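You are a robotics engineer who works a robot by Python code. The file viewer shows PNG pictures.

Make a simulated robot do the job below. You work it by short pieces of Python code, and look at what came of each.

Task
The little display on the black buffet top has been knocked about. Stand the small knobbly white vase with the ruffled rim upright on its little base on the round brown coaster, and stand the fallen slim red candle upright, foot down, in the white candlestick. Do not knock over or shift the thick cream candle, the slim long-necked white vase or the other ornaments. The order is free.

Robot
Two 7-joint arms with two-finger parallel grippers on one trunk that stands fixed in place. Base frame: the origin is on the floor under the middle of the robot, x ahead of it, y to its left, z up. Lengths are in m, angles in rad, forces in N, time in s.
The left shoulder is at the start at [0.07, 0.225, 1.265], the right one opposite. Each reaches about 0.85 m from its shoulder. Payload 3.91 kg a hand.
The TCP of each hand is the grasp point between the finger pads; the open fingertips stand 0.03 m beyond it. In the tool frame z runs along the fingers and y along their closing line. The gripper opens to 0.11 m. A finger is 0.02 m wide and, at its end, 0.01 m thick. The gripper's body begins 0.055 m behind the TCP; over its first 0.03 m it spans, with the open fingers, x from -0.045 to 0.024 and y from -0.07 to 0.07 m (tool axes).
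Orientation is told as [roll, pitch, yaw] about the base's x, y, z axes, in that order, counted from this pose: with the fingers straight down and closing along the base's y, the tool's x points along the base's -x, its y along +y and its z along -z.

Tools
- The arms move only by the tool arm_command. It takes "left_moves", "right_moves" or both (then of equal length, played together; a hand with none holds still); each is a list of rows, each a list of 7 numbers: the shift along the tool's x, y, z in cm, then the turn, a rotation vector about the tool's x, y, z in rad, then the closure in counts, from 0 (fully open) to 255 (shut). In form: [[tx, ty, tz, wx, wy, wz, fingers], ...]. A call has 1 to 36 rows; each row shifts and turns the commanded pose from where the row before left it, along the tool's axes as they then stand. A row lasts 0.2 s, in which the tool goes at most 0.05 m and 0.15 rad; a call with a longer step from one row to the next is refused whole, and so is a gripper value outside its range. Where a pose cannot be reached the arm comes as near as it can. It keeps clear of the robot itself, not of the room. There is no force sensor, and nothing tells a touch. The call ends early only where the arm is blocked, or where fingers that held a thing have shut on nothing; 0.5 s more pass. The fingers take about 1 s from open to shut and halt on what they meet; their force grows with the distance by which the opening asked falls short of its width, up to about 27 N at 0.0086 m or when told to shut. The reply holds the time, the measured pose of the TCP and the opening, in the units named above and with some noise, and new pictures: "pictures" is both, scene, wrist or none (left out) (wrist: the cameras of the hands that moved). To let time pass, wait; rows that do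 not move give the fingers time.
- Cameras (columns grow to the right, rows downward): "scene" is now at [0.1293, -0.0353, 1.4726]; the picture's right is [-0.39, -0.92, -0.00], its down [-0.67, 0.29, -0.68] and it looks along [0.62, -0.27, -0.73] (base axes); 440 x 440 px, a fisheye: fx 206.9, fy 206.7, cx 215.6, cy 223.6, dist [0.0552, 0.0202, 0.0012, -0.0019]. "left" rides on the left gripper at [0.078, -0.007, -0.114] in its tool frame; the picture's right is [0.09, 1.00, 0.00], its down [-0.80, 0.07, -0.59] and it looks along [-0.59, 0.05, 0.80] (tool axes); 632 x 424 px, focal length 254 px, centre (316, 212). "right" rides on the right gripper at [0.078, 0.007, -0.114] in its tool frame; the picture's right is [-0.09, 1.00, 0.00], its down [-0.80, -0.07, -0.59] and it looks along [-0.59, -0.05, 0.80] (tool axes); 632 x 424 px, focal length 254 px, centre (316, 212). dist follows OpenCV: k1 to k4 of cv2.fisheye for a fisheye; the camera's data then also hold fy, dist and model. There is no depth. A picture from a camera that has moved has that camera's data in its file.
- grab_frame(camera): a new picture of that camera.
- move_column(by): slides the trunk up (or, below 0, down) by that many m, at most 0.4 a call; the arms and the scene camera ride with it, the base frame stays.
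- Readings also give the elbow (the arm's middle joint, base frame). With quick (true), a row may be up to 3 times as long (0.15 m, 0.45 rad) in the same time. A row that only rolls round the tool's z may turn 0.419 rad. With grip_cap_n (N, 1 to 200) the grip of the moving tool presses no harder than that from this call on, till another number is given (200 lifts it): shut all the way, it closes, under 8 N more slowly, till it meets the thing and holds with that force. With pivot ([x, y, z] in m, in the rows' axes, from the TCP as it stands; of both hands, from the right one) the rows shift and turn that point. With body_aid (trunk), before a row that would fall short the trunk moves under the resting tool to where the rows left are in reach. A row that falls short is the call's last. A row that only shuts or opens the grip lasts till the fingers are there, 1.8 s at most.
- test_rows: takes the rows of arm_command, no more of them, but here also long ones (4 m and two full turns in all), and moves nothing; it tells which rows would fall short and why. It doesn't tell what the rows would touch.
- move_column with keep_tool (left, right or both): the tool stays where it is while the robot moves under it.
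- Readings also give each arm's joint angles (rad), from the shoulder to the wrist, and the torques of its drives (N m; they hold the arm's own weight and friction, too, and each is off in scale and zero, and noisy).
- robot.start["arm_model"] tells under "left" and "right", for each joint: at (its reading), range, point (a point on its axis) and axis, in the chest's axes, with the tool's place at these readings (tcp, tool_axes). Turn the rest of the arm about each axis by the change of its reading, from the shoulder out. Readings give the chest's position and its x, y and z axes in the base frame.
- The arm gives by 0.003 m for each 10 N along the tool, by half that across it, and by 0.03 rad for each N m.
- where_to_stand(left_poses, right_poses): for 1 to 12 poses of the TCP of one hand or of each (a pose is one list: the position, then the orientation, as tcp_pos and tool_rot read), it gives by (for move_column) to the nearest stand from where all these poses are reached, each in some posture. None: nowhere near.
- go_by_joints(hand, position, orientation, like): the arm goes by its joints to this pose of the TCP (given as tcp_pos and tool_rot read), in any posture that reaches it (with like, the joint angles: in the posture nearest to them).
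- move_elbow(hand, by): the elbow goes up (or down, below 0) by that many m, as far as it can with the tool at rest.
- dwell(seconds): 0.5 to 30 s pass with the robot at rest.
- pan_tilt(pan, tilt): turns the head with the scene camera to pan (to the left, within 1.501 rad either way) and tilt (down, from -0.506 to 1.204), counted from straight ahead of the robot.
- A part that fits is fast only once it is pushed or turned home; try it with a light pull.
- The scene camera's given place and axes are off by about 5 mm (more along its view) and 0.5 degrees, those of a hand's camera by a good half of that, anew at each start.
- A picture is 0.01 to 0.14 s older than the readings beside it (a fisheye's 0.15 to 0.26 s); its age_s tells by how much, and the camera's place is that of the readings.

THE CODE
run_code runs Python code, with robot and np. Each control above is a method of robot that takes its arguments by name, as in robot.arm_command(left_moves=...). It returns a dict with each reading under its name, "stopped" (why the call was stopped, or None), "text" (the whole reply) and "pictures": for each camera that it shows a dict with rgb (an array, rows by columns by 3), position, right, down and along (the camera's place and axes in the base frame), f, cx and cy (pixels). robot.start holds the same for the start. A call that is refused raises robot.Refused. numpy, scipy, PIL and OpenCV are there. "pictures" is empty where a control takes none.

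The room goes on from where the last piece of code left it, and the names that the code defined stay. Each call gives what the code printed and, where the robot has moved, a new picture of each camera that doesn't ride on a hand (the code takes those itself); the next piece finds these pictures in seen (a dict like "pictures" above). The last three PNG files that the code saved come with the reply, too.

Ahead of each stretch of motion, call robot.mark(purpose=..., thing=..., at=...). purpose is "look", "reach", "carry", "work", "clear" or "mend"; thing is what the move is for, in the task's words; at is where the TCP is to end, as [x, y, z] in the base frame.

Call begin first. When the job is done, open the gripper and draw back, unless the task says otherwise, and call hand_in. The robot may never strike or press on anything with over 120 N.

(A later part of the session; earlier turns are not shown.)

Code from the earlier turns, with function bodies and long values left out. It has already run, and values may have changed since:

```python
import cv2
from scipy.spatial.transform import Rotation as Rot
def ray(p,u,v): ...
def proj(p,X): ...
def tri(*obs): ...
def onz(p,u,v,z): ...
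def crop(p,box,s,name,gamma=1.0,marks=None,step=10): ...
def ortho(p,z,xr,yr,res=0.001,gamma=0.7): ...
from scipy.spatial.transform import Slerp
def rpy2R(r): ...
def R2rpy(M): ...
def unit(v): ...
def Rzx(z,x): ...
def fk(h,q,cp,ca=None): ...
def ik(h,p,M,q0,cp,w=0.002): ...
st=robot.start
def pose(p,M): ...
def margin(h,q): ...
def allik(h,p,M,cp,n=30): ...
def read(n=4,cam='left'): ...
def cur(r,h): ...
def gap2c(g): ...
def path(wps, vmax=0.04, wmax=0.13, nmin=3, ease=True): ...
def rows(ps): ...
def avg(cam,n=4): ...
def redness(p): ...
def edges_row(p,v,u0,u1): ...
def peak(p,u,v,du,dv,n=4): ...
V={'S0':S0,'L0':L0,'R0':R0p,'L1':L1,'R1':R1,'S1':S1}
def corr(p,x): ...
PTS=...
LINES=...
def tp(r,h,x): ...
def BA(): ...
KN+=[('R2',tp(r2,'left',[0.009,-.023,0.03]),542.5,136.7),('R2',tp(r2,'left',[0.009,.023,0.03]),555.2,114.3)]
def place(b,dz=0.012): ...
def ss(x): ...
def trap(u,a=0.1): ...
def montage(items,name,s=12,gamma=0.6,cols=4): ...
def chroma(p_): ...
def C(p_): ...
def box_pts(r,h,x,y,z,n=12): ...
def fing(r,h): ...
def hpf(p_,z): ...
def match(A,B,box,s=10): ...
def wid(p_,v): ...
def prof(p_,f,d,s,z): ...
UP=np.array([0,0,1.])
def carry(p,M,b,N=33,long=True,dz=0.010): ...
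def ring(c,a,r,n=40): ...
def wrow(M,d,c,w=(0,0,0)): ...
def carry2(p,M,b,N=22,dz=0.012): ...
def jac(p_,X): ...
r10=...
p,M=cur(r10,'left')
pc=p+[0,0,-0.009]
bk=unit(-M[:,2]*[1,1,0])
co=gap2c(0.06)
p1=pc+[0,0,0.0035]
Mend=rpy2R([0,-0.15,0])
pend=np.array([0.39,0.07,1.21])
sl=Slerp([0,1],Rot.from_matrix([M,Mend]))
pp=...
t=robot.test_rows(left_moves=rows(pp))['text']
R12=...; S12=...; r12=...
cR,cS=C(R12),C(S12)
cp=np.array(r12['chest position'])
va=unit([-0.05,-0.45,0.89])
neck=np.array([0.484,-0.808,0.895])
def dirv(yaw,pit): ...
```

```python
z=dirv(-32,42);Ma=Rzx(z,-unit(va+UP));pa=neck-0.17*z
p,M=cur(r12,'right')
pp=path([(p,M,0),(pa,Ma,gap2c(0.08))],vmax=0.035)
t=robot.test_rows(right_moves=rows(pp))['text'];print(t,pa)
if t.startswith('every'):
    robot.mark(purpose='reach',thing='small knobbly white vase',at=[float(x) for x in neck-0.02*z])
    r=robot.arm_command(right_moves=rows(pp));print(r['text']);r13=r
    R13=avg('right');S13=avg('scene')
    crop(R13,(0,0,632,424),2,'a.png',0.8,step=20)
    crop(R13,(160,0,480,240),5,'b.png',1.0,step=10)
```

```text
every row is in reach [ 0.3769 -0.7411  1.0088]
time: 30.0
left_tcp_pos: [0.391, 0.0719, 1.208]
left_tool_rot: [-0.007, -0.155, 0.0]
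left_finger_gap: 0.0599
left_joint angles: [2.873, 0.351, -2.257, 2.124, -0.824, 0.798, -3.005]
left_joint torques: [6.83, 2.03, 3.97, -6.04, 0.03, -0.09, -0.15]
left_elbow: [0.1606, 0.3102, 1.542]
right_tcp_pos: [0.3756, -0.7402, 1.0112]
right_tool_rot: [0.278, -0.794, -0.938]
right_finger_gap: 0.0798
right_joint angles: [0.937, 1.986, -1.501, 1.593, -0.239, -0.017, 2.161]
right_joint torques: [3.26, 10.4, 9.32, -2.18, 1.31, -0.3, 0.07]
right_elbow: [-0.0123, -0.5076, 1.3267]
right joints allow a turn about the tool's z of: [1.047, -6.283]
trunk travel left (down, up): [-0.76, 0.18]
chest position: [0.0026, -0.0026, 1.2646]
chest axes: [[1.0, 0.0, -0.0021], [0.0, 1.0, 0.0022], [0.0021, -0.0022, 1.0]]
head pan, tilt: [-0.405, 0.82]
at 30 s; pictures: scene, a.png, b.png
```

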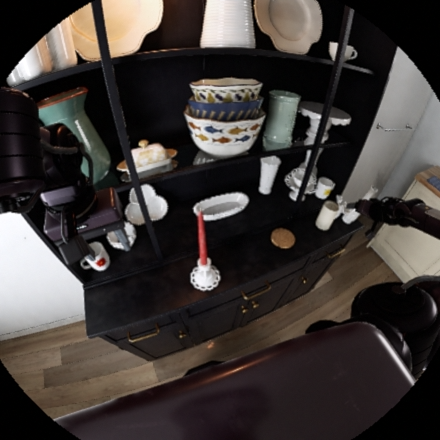

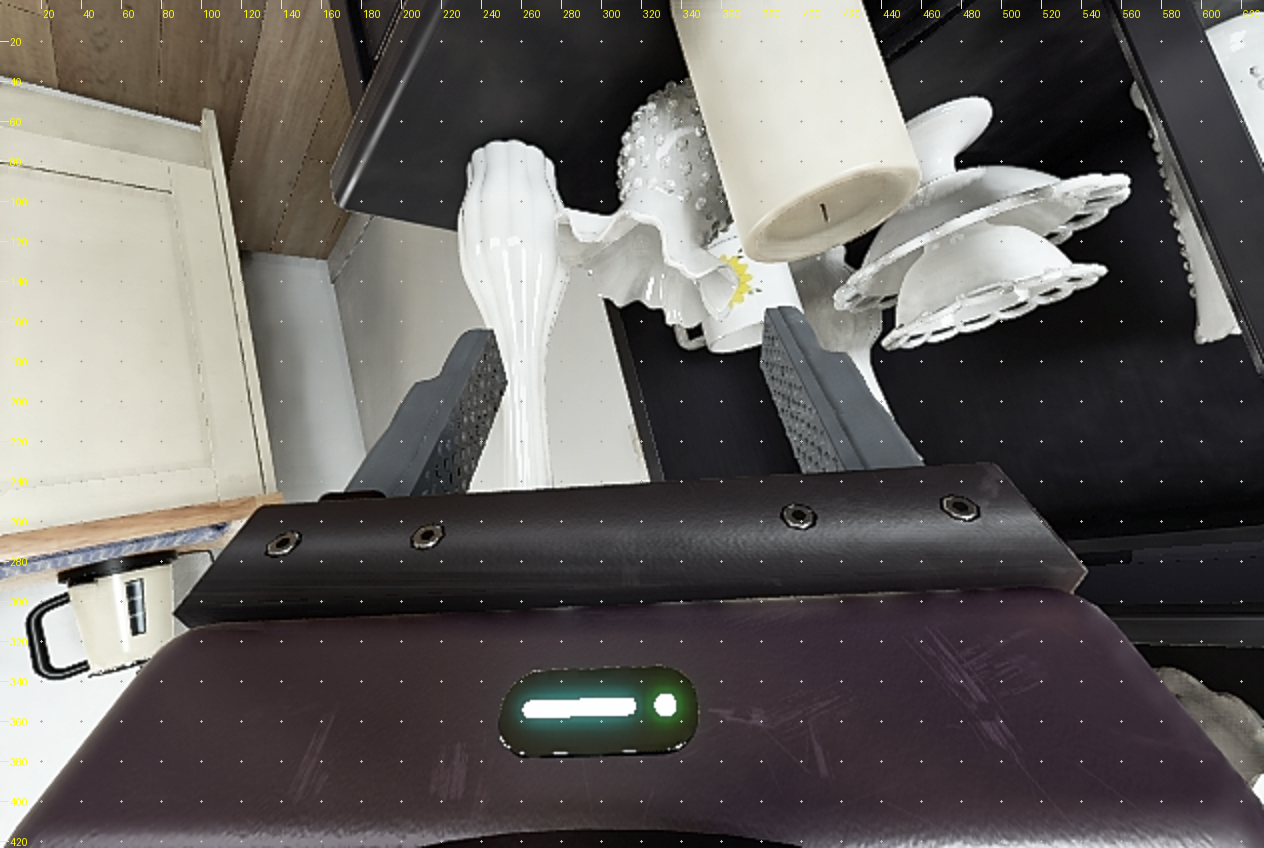

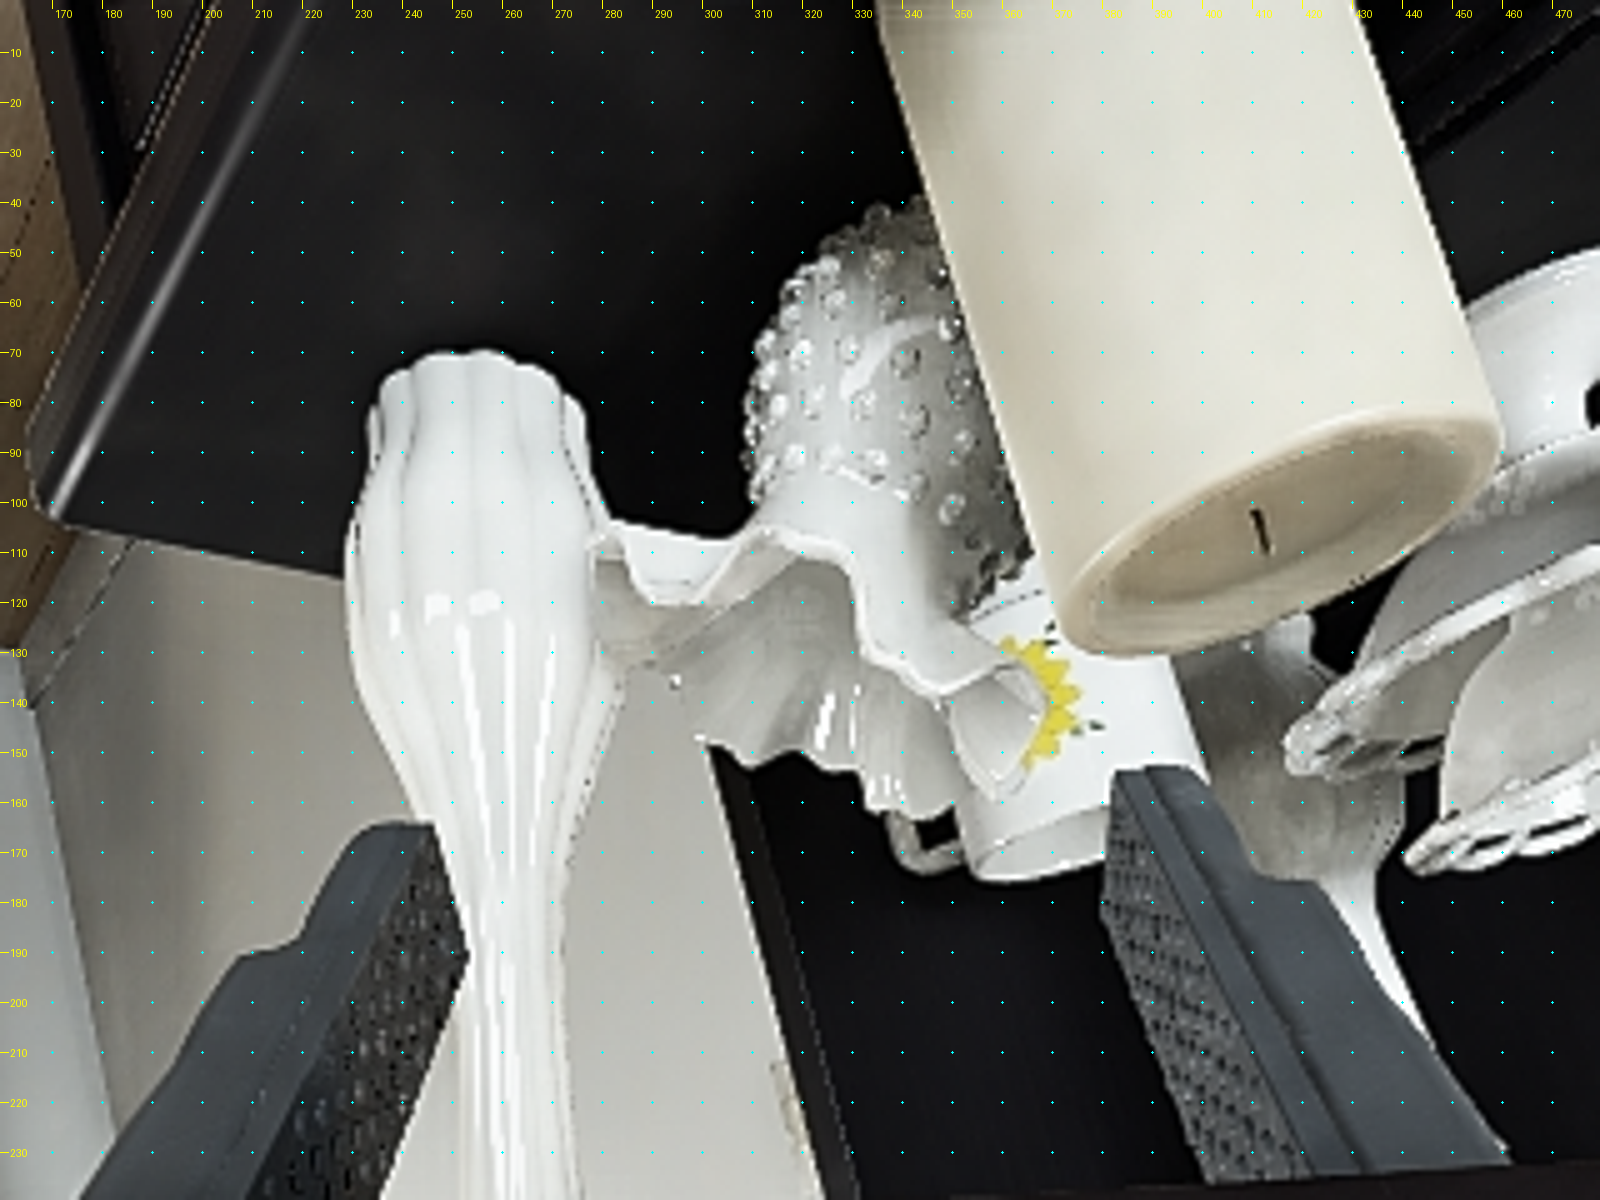

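```python
V['R13']=R13;V['S13']=S13
for v,rr,pts in (('R13',r13,[(245.5,164.3),(382.5,153.7),(253,191.5),(379.3,181)]),('R0',st,[(221.5,166),(408,151.5),(231,193),(404.5,179)])):
    g_=rr['right_finger_gap']/2
    for (x,s),(u,w) in zip(((.009,-1),(.009,1),(-.009,-1),(-.009,1)),pts): KN.append((v,tp(rr,'right',[x,s*(g_+0.0005*(x>0)),0.03]),u,w))
PTS['cR']+=[('R13',169.5,103)]
PTS['cream']=[('S0',331.5,205.8),('R0',178,180.3),('R13',415,106.5)]
LINES['front']+=[('R13',)+peak(R13,u,v,1,0,3) for u,v in((176.5,90),(186,70),(195.5,50))]
MC,XS,W=BA()
def virt(p_,target,f=900,sz=(1200,900),gamma=0.8):
    a=unit(np.array(target)-p_['position']);rt=unit(np.cross(a,UP));dn=np.cross(a,rt)
    q=dict(position=p_['position'],right=rt,down=dn,along=a,f=f,cx=sz[0]/2,cy=sz[1]/2)
    U,Vv=np.meshgrid(np.arange(sz[0]),np.arange(sz[1]))
    X=p_['position']+a+((U.ravel()-q['cx'])/f)[:,None]*rt+((Vv.ravel()-q['cy'])/f)[:,None]*dn
    uv=proj(p_,X).reshape(sz[1],sz[0],2).astype(np.float32)
    q['rgb']=((cv2.remap(p_['rgb'],uv[...,0],uv[...,1],cv2.INTER_CUBIC)/255.)**gamma*255).astype(np.uint8);return q
tg=[0.47,-0.8,0.91]
VA=virt(W['R13'],tg,1300);VB=virt(W['R0'],tg,3000);VC=virt(W['S0'],tg,4000)
for v,n in ((VA,'a'),(VB,'b'),(VC,'c')): crop(v,(0,0,1200,900),1,n+'.png',step=50)
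```

```text
rms 0.8006631955441234
scene [-0.0005 -0.0013 -0.008   0.0045 -0.0027  0.0003] [0.0029 0.0034 0.0025 0.005  0.0036 0.0034]
left [-0.0007  0.0005 -0.0041  0.0031  0.0021  0.0018] [0.0008 0.0008 0.0015 0.0025 0.0027 0.0021]
right [ 0.0009  0.001   0.0064 -0.0057  0.0006 -0.0036] [0.0009 0.0007 0.0008 0.0022 0.0016 0.0019]
coaster [ 0.4951 -0.4877  0.8385] [0.0019 0.0016 0.0041]
hole [ 0.4571 -0.134   0.933 ] [0.0011 0.0011 0.0025]
foot [0.4678 0.0057 0.8461] [0.0006 0.0008 0.002 ]
cR [ 0.3797 -0.9189  0.844 ] [0.0024 0.0064 0.0048]
cL [0.3832 0.304  0.8414] [0.0015 0.0051 0.0083]
wick [0.4915 0.2475 0.8571] [0.0026 0.0044 0.0082]
base [ 0.4579 -0.1331  0.8346] [0.0014 0.0014 0.0035]
foot4 [0.457  0.006  0.8475] [0.0007 0.0008 0.0013]
flower [0.6056 0.2081 0.9004] [0.0065 0.0108 0.0093]
cream [ 0.4788 -0.7111  0.9512] [0.0018 0.0009 0.001 ]
front [0.3826 0.8347] [0.0008 0.0019]
rail1 [0.5596 0.8483] [0.0019 0.0041]
rail2 [0.5653 0.8574] [0.0019 0.0036]
-0.002019490713519687
at 30 s; pictures: a.png, b.png, c.png
```

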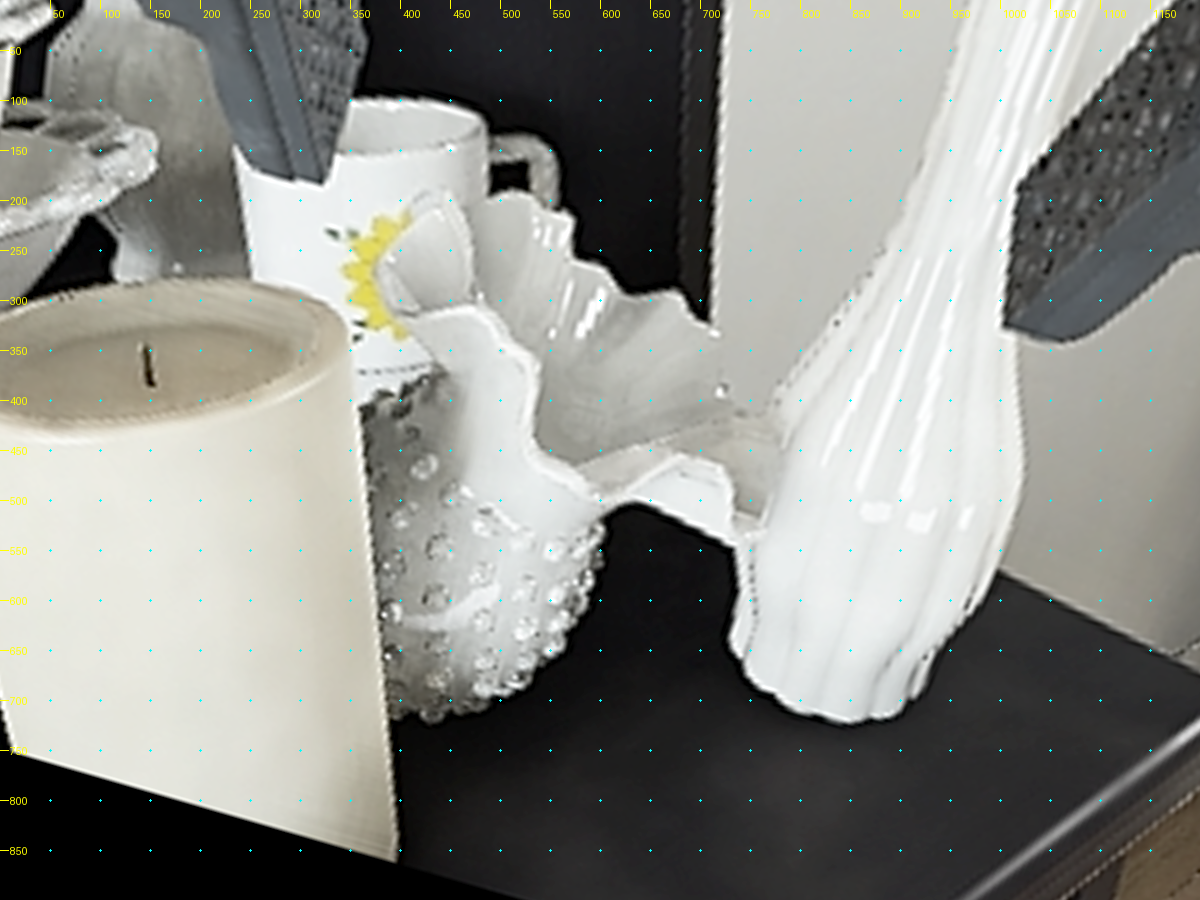

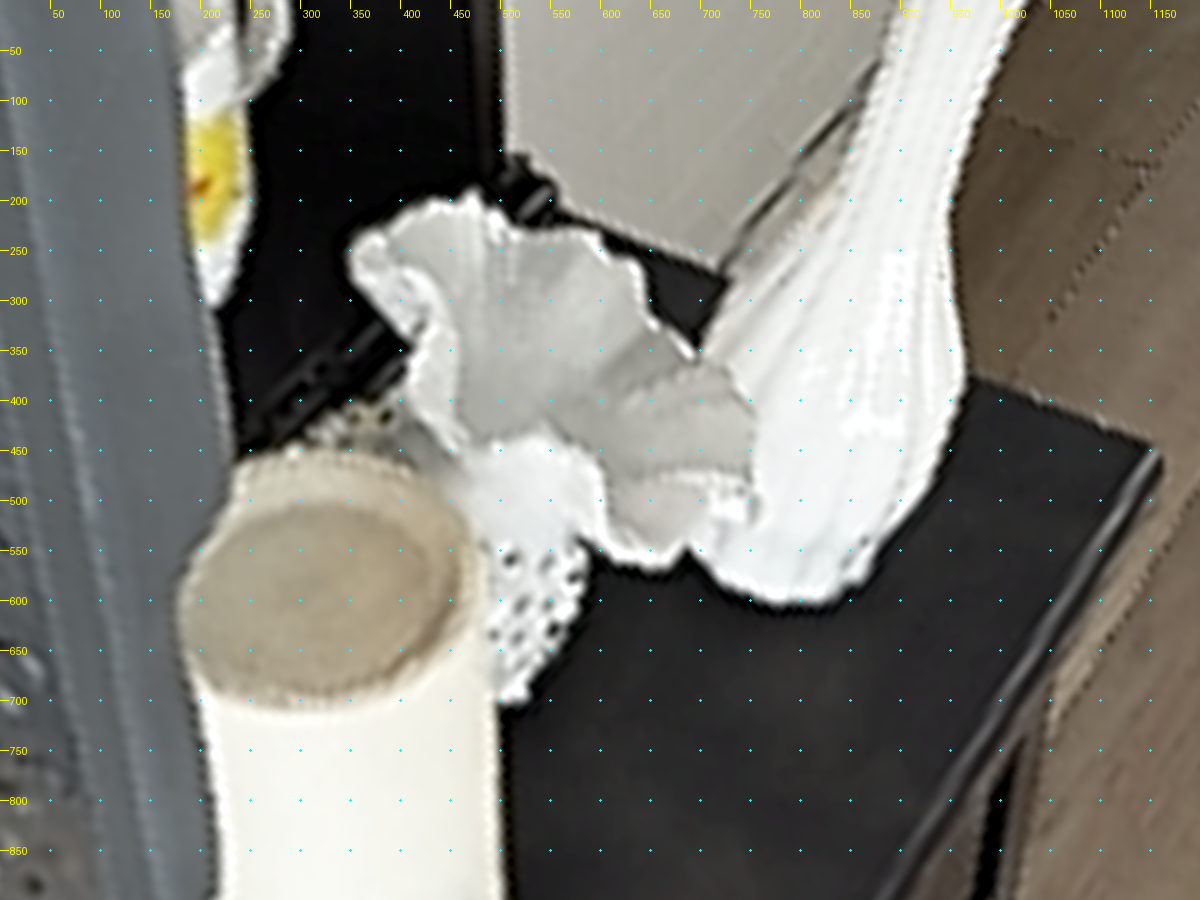

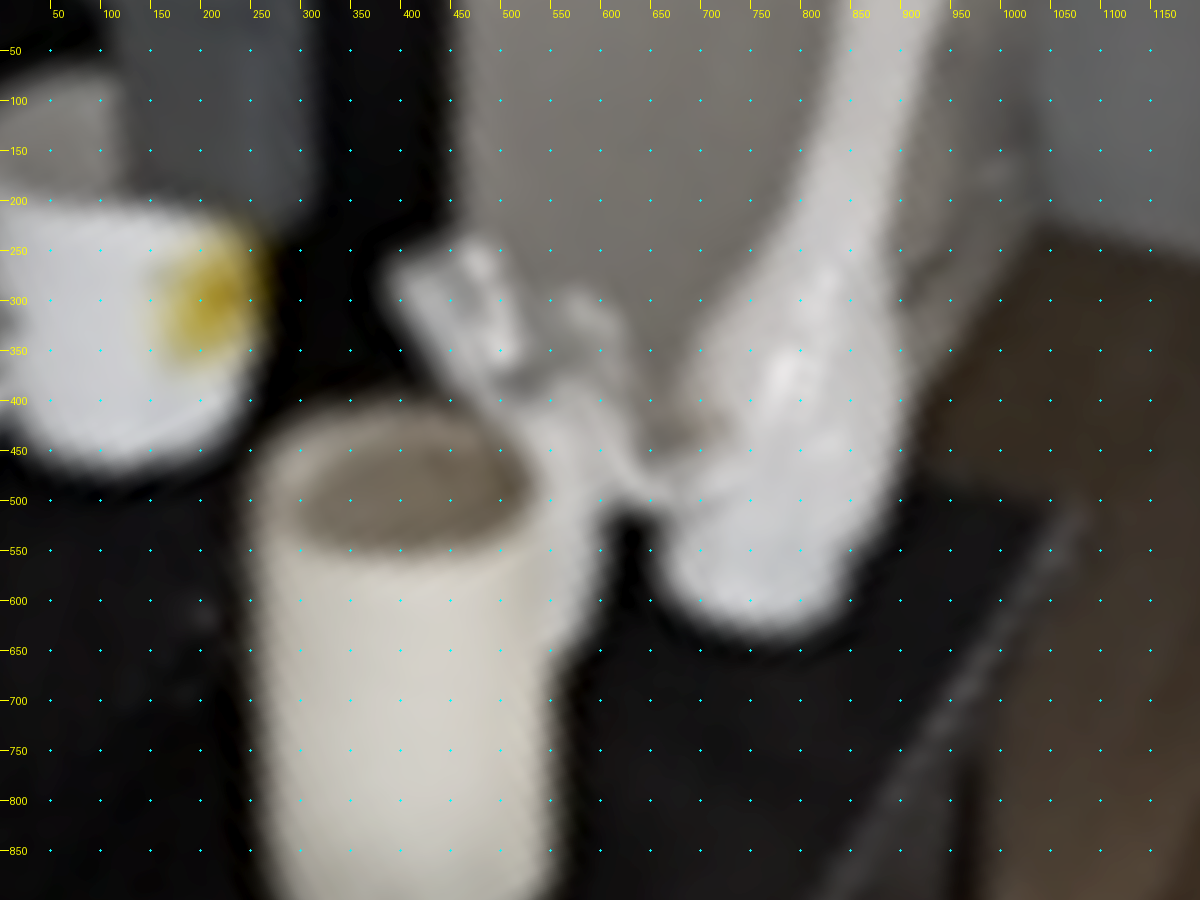

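```python
ms={'tr1':((600,505),(640,565)),'cr1':((700,460),(735,480)),'cr2':((510,340),(570,445)),'tr2':((390,300),(430,425)),'cr3':((455,205),(440,320)),'cr4':((530,197),(470,200)),'cr5':((675,297),(615,255)),'tr0':((765,535),(750,450)),
 'rimc':((590,380),(555,385)),'neck':((515,445),(495,465)),'bulb':((462,550),(440,545)),'slimbase':((830,660),(790,535)),'slimbelly':((890,470),(835,410)),'slimneck':((990,120),(915,130))}
T={}
for k,(a,b_) in ms.items():
    T[k],e=tri((VA,)+a,(VB,)+b_);print(k,T[k],e,proj(VC,T[k]).round())
print('slimtop',tri((W['S0'],374,188),(W['R0'],31,185.8)))
print('slim base',onz(VA,840,722,.836),onz(VB,790,603,.836),onz(VC,760,635,.836))
crs=np.array([T[k] for k in ('cr1','cr2','cr3','cr4','cr5')]);print(np.linalg.svd(crs-crs.mean(0))[1:])
```

```text
tr1 [ 0.4445 -0.7764  0.9143] [0.0031, 0.0031] [[655. 508.]]
cr1 [ 0.4355 -0.7963  0.9229] [0.0001, 0.0001] [[721. 447.]]
cr2 [ 0.4599 -0.7709  0.945 ] [0.0005, 0.0005] [[589. 401.]]
tr2 [ 0.4863 -0.7612  0.9466] [0.0012, 0.0012] [[473. 391.]]
cr3 [ 0.4929 -0.779   0.9593] [0.0029, 0.0029] [[480. 306.]]
cr4 [ 0.5103 -0.8133  0.953 ] [0.001, 0.001] [[477. 246.]]
cr5 [ 0.4864 -0.8348  0.9312] [0.0002, 0.0002] [[597. 299.]]
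tr0 [ 0.4517 -0.8339  0.8863] [0.0016, 0.0016] [[717. 475.]]
rimc [ 0.4839 -0.8067  0.9184] [0.0014, 0.0014] [[561. 397.]]
neck [ 0.4897 -0.7904  0.9053] [0.0016, 0.0016] [[514. 467.]]
bulb [ 0.5025 -0.7846  0.8757] [0.0003, 0.0003] [[461. 561.]]
slimbase [ 0.4455 -0.8495  0.8475] [0.0009, 0.0009] [[758. 569.]]
slimbelly [ 0.4315 -0.8424  0.9061] [0.0031, 0.0031] [[803. 413.]]
slimneck [ 0.4267 -0.8566  0.9778] [0.0012, 0.0012] [[849. 151.]]
slimtop (array([ 0.4129, -0.8629,  1.0593]), [0.0003, 0.0003])
slim base [ 0.4373 -0.8466  0.836 ] [ 0.44   -0.8385  0.836 ] [ 0.4393 -0.8365  0.836 ]
(array([0.0663, 0.0516, 0.0008]), array([[ 0.8566, -0.4597,  0.2345],
       [ 0.2986,  0.8121,  0.5013],
       [ 0.4209,  0.3594, -0.8329]]))
at 30 s; pictures: none, as the robot has not moved
```

```python
va=unit([-0.44,-0.32,0.84]);RC=np.array([0.474,-0.801,0.929])
e1=unit(np.cross(UP,va));e1=e1 if e1[1]>0 else -e1   # toward the robot, level
e2=np.cross(va,e1);e2=e2 if e2[2]>0 else -e2          # the raised side
sl_pts=np.array([[0.4455,-0.8495,0.845,0.022],[0.437,-0.85,0.885,0.027],[0.434,-0.85,0.91,0.027],[0.428,-0.855,0.96,0.012],[0.421,-0.859,1.01,0.012],[0.413,-0.863,1.055,0.018]])
SL=np.stack([np.interp(np.linspace(0,5,40),range(6),sl_pts[:,i]) for i in range(4)],1)
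def grid(x,y,z,d=0.006):
    return np.stack(np.meshgrid(*[np.linspace(a,b_,max(2,int(abs(b_-a)/d)+1)) for a,b_ in (x,y,z)]),-1).reshape(-1,3)
def hand(gap):
    g=gap/2;o=[]
    for s in (1,-1): o+=[grid((-.01,.01),(s*g,s*(g+.011)),(0.005,.03),.004),grid((-.011,.011),(s*g,s*(g+.016)),(-.055,.005))]
    o+=[grid((-.045,.026),(-.072,.072),(-.115,-.055),.01),grid((.05,.11),(-.03,.04),(-.15,-.095),.01),grid((-.05,.05),(-.05,.05),(-.23,-.115),.02)]
    return np.vstack(o)
HP=hand(0.11)
def clr(X):
    dr=np.hypot(X[:,0]-0.479,X[:,1]+0.711)-0.030;dz=X[:,2]-0.953
    cream=np.where((dr<0)&(dz<0),np.maximum(dr,dz),np.hypot(np.maximum(dr,0),np.maximum(dz,0))).min()
    slim=(np.linalg.norm(X[:,None]-SL[None,:,:3],axis=2)-SL[:,3]).min()
    return np.round([cream,slim,0.568-X[:,0].max(),X[:,2].min()-0.836],3)
def grasp(psi,phi):
    psi,phi=np.radians([psi,phi]);e=np.cos(psi)*e1+np.sin(psi)*e2;d=np.cos(phi)*va+np.sin(phi)*e
    return RC+0.012*d,Rzx(-d,e)
qr=np.array(r13['right_joint angles'])
for psi in (0,20,35,50,65):
    for phi in (30,40,50):
        g_,Mx=grasp(psi,phi);q,e=ik('right',g_,Mx,qr,cp)
        print(psi,phi,clr(g_+HP@Mx.T),q.round(2),round(e,4),round(Rot.from_matrix(Mx@Ma.T).magnitude(),2))
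for k in T: 
    d=T[k]-RC;print(k,np.degrees(np.arctan2(d@e2,d@e1)).round(),np.hypot(d@e1,d@e2).round(4),(d@va).round(4))
```

```text
0 30 [ 0.028 -0.02   0.034  0.04 ] [ 1.04  1.34 -1.57  0.56 -0.35  0.61  2.37] 0.0001 0.48
0 40 [ 0.025 -0.021  0.035  0.04 ] [ 0.85  1.47 -1.48  0.85 -0.1   0.34  2.53] 0.0001 0.43
0 50 [ 0.018 -0.022  0.036  0.041] [ 0.8   1.51 -1.54  0.99  0.1   0.09  2.62] 0.0 0.45
20 30 [ 0.043 -0.002  0.028  0.042] [ 1.22  1.27 -1.66  0.49 -0.63  0.48  2.54] 0.0002 0.72
20 40 [ 0.031 -0.004  0.028  0.042] [ 1.    1.42 -1.41  0.83 -0.5   0.15  2.63] 0.0001 0.68
20 50 [ 0.019 -0.006  0.028  0.042] [ 0.94  1.48 -1.44  1.01 -0.35 -0.1   2.73] 0.0 0.67
35 30 [0.043 0.012 0.026 0.046] [ 1.38  1.14 -2.04  0.34 -0.65  0.61  2.9 ] 0.0003 0.95
35 40 [0.031 0.01  0.026 0.045] [ 1.14  1.29 -1.39  0.64 -0.77  0.05  2.69] 0.0001 0.9
35 50 [0.019 0.008 0.026 0.045] [ 1.05  1.36 -1.35  0.85 -0.67 -0.2   2.8 ] 0.0 0.89
50 30 [0.042 0.017 0.026 0.053] [ 1.34  1.   -2.01  0.12 -0.83  0.63  3.  ] 0.0145 1.19
50 40 [0.03  0.025 0.027 0.051] [ 1.36  0.97 -1.97  0.16 -0.87  0.41  3.  ] 0.0019 1.15
50 50 [0.018 0.023 0.028 0.051] [ 1.19  1.12 -1.26  0.44 -0.92 -0.29  2.75] 0.0001 1.13
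65 30 [0.038 0.016 0.023 0.06 ] [ 1.36  1.   -1.78  0.12 -1.01  0.4   3.  ] 0.0375 1.44
65 40 [0.029 0.031 0.01  0.059] [ 1.37  0.96 -1.73  0.12 -1.03  0.18  3.  ] 0.0293 1.4
65 50 [ 0.018  0.037 -0.002  0.058] [ 1.12  0.9  -0.12  0.12 -0.35 -1.06  1.77] 0.0003 1.37
tr1 -23.0 0.0405 -0.0072
cr1 -46.0 0.0379 0.0103
cr2 23.0 0.0355 0.01
tr2 56.0 0.0451 -0.0034
cr3 81.0 0.0407 0.0101
cr4 135.0 0.0445 0.0081
cr5 -168.0 0.0353 0.0072
tr0 -104.0 0.0562 -0.0155
rimc -170.0 0.0106 -0.0114
neck 102.0 0.0031 -0.0302
bulb -156.0 0.0038 -0.0625
slimbase -104.0 0.0904 -0.0404
slimbelly -98.0 0.0623 0.0127
slimneck -117.0 0.0372 0.0795
at 30 s; pictures: none, as the robot has not moved
```

```python
g_,Mx=grasp(42,45);pa=g_-0.08*Mx[:,2]
p,M=cur(r13,'right')
pp=path([(p,M,gap2c(0.08)),(pa,Mx,0)],vmax=0.025)
print([clr(a+HP@b_.T) for a,b_,c in pp])
t=robot.test_rows(right_moves=rows(pp+[(g_,Mx,0)]))['text'];print(t,pa,g_)
if t.startswith('every') and min(clr(a+HP@b_.T).min() for a,b_,c in pp)>0.02:
    robot.mark(purpose='reach',thing='small knobbly white vase',at=[float(x) for x in g_])
    r=robot.arm_command(right_moves=rows(pp));print(r['text']);r14=r
    R14=avg('right');S14=avg('scene')
    crop(R14,(0,0,632,424),2,'a.png',0.8,step=20)
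    crop(R14,(200,20,420,220),6,'b.png',1.2,step=10,marks=proj(C(R14),np.array([T[k] for k in list(T)[:11]])))
```

```text
[array([0.047, 0.074, 0.126, 0.135]), array([0.046, 0.073, 0.121, 0.134]), array([0.044, 0.072, 0.113, 0.131]), array([0.045, 0.071, 0.1  , 0.127]), array([0.047, 0.07 , 0.089, 0.123]), array([0.048, 0.069, 0.079, 0.12 ]), array([0.05 , 0.068, 0.069, 0.118]), array([0.055, 0.068, 0.059, 0.117]), array([0.057, 0.069, 0.053, 0.116]), array([0.053, 0.069, 0.05 , 0.116])]
every row is in reach [ 0.4465 -0.7612  1.0073] [ 0.4704 -0.7958  0.9392]
time: 32.2
left_tcp_pos: [0.3912, 0.0718, 1.2079]
left_tool_rot: [-0.007, -0.155, 0.0]
left_finger_gap: 0.0599
left_joint angles: [2.875, 0.353, -2.255, 2.128, -0.826, 0.798, -3.004]
left_joint torques: [7.21, 2.46, 4.28, -5.91, 0.01, -0.1, -0.17]
left_elbow: [0.1581, 0.3138, 1.5393]
right_tcp_pos: [0.4454, -0.7612, 1.0072]
right_tool_rot: [0.442, -0.346, -1.922]
right_finger_gap: 0.1091
right_joint angles: [1.119, 1.52, -1.189, 1.094, -1.009, -0.264, 2.922]
right_joint torques: [8.45, 7.9, 8.4, -0.13, 0.97, -0.3, -0.02]
right_elbow: [0.1039, -0.5239, 1.2574]
right joints allow a turn about the tool's z of: [0.0, -5.934]
trunk travel left (down, up): [-0.76, 0.18]
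chest position: [0.0028, -0.0037, 1.2649]
chest axes: [[1.0, 0.0, -0.003], [0.0, 1.0, 0.0024], [0.003, -0.0024, 1.0]]
head pan, tilt: [-0.405, 0.82]
at 32 s; pictures: scene, a.png, b.png
```

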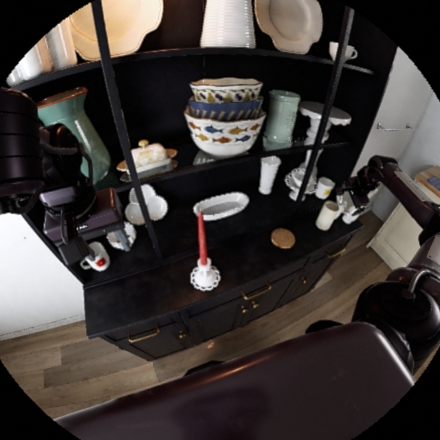

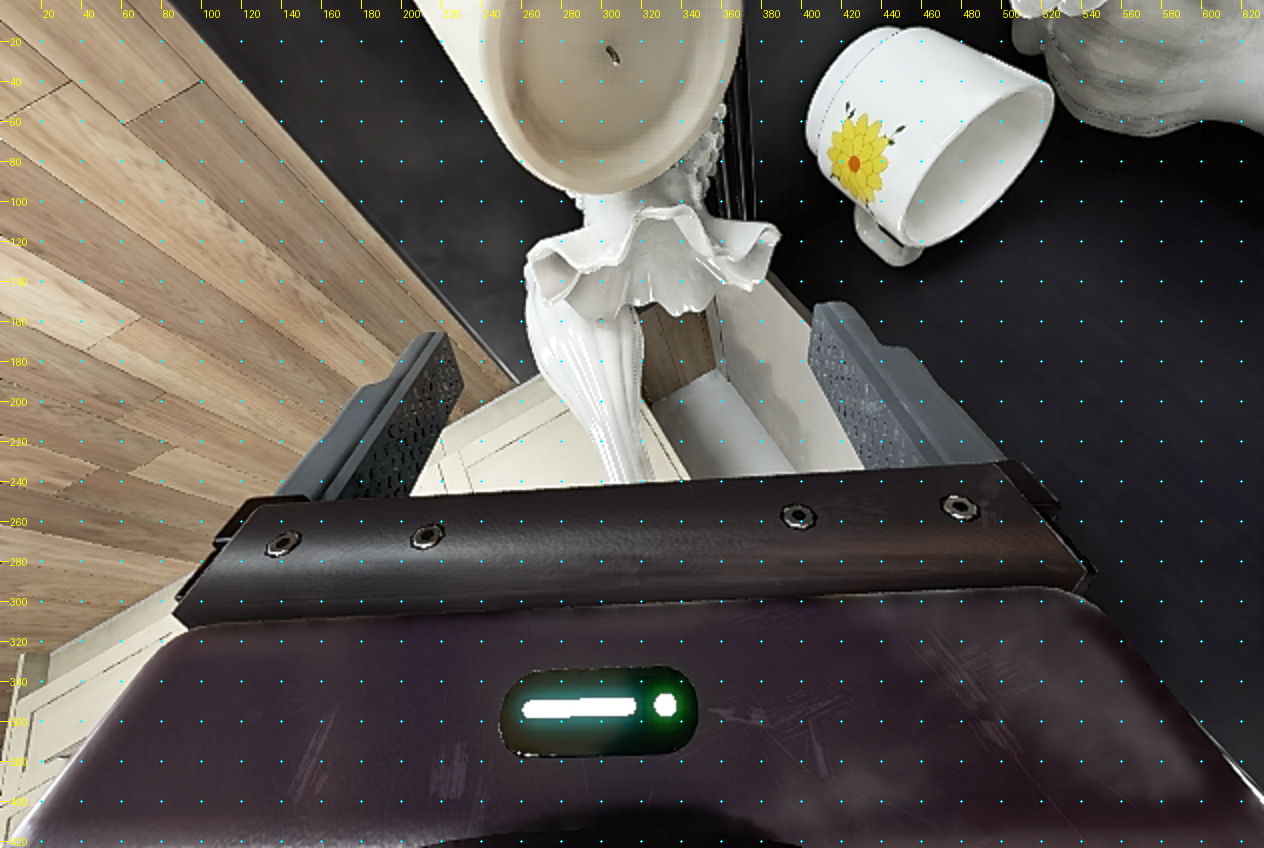

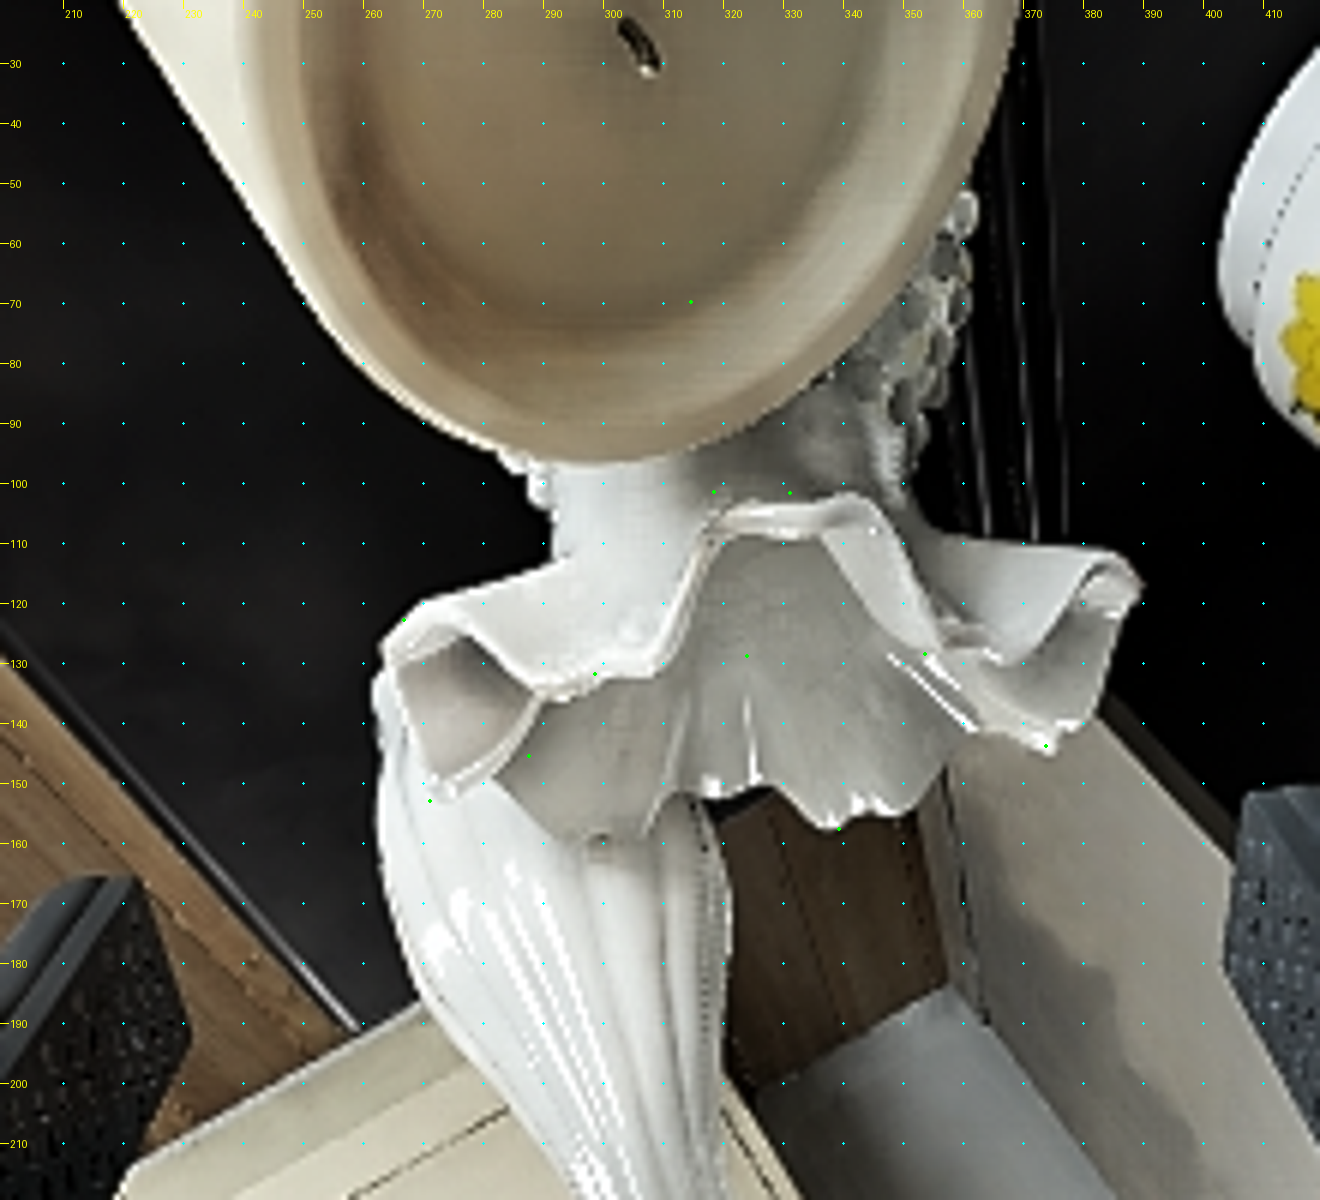

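```python
V['R14']=R14
PTS['cwick']=[('R13',412.7,110),('R14',307.8,31)]
PTS['yfl']=[('R14',426.3,81),('R0',157.6,217)]
PTS['cR']+=[('R14',259,191)] if False else []
LINES['front']+=[('R14',)+peak(R14,u,v,1,0,3) for u,v in((248.5,180),(231,160),(213.5,140))]
MC,XS,W=BA()
def virt2(p_,target,up,scale=9000,sz=(1200,900),gamma=1.5):
    a=np.array(target)-p_['position'];f=scale*np.linalg.norm(a);a=unit(a);rt=unit(np.cross(a,up));dn=np.cross(a,rt)
    q=dict(position=p_['position'],right=rt,down=dn,along=a,f=f,cx=sz[0]/2,cy=sz[1]/2)
    U,Vv=np.meshgrid(np.arange(sz[0]),np.arange(sz[1]))
    X=p_['position']+a+((U.ravel()-q['cx'])/f)[:,None]*rt+((Vv.ravel()-q['cy'])/f)[:,None]*dn
    uv=proj(p_,X).reshape(sz[1],sz[0],2).astype(np.float32)
    q['rgb']=((cv2.remap(p_['rgb'],uv[...,0],uv[...,1],cv2.INTER_CUBIC)/255.)**gamma*255).astype(np.uint8);return q
UA,UB,UC=[virt2(W[k],RC-0.01*va,va) for k in ('R13','R0','R14')]
for v,n in ((UA,'a'),(UB,'b'),(UC,'c')): crop(v,(0,0,1200,900),1,n+'.png',step=50)
```

```text
rms 0.7879821658779256
scene [-0.0009 -0.001  -0.0077  0.0045 -0.0026 -0.0005] [0.0029 0.0034 0.0025 0.0049 0.0036 0.0034]
left [-0.0009  0.0004 -0.0033  0.0035  0.0025  0.0012] [0.0008 0.0007 0.0013 0.0024 0.0028 0.0019]
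right [ 0.0007  0.001   0.0064 -0.0063  0.0008 -0.0047] [0.0008 0.0006 0.0008 0.002  0.0015 0.0017]
coaster [ 0.4957 -0.4879  0.8373] [0.0019 0.0016 0.0041]
hole [ 0.4572 -0.1339  0.9325] [0.0011 0.0011 0.0024]
foot [0.4679 0.0061 0.8452] [0.0005 0.0007 0.0019]
cR [ 0.3802 -0.9196  0.8438] [0.0026 0.0069 0.0052]
cL [0.383  0.304  0.8407] [0.0015 0.0051 0.0083]
wick [0.4914 0.2476 0.8563] [0.0026 0.0045 0.0082]
base [ 0.458 -0.133  0.834] [0.0014 0.0014 0.0035]
foot4 [0.4572 0.0061 0.8471] [0.0006 0.0008 0.0013]
flower [0.6041 0.2059 0.9019] [0.0064 0.0106 0.0091]
cream [ 0.4793 -0.7113  0.951 ] [0.0017 0.0008 0.001 ]
cwick [ 0.4811 -0.7142  0.9518] [0.001  0.0007 0.0008]
yfl [ 0.5993 -0.8357  0.9019] [0.0079 0.0094 0.0092]
front [0.3823 0.833 ] [0.0007 0.0013]
rail1 [0.5599 0.8473] [0.0019 0.0039]
rail2 [0.5656 0.8564] [0.0018 0.0034]
-0.0038723051530511433
at 32 s; pictures: a.png, b.png, c.png
```

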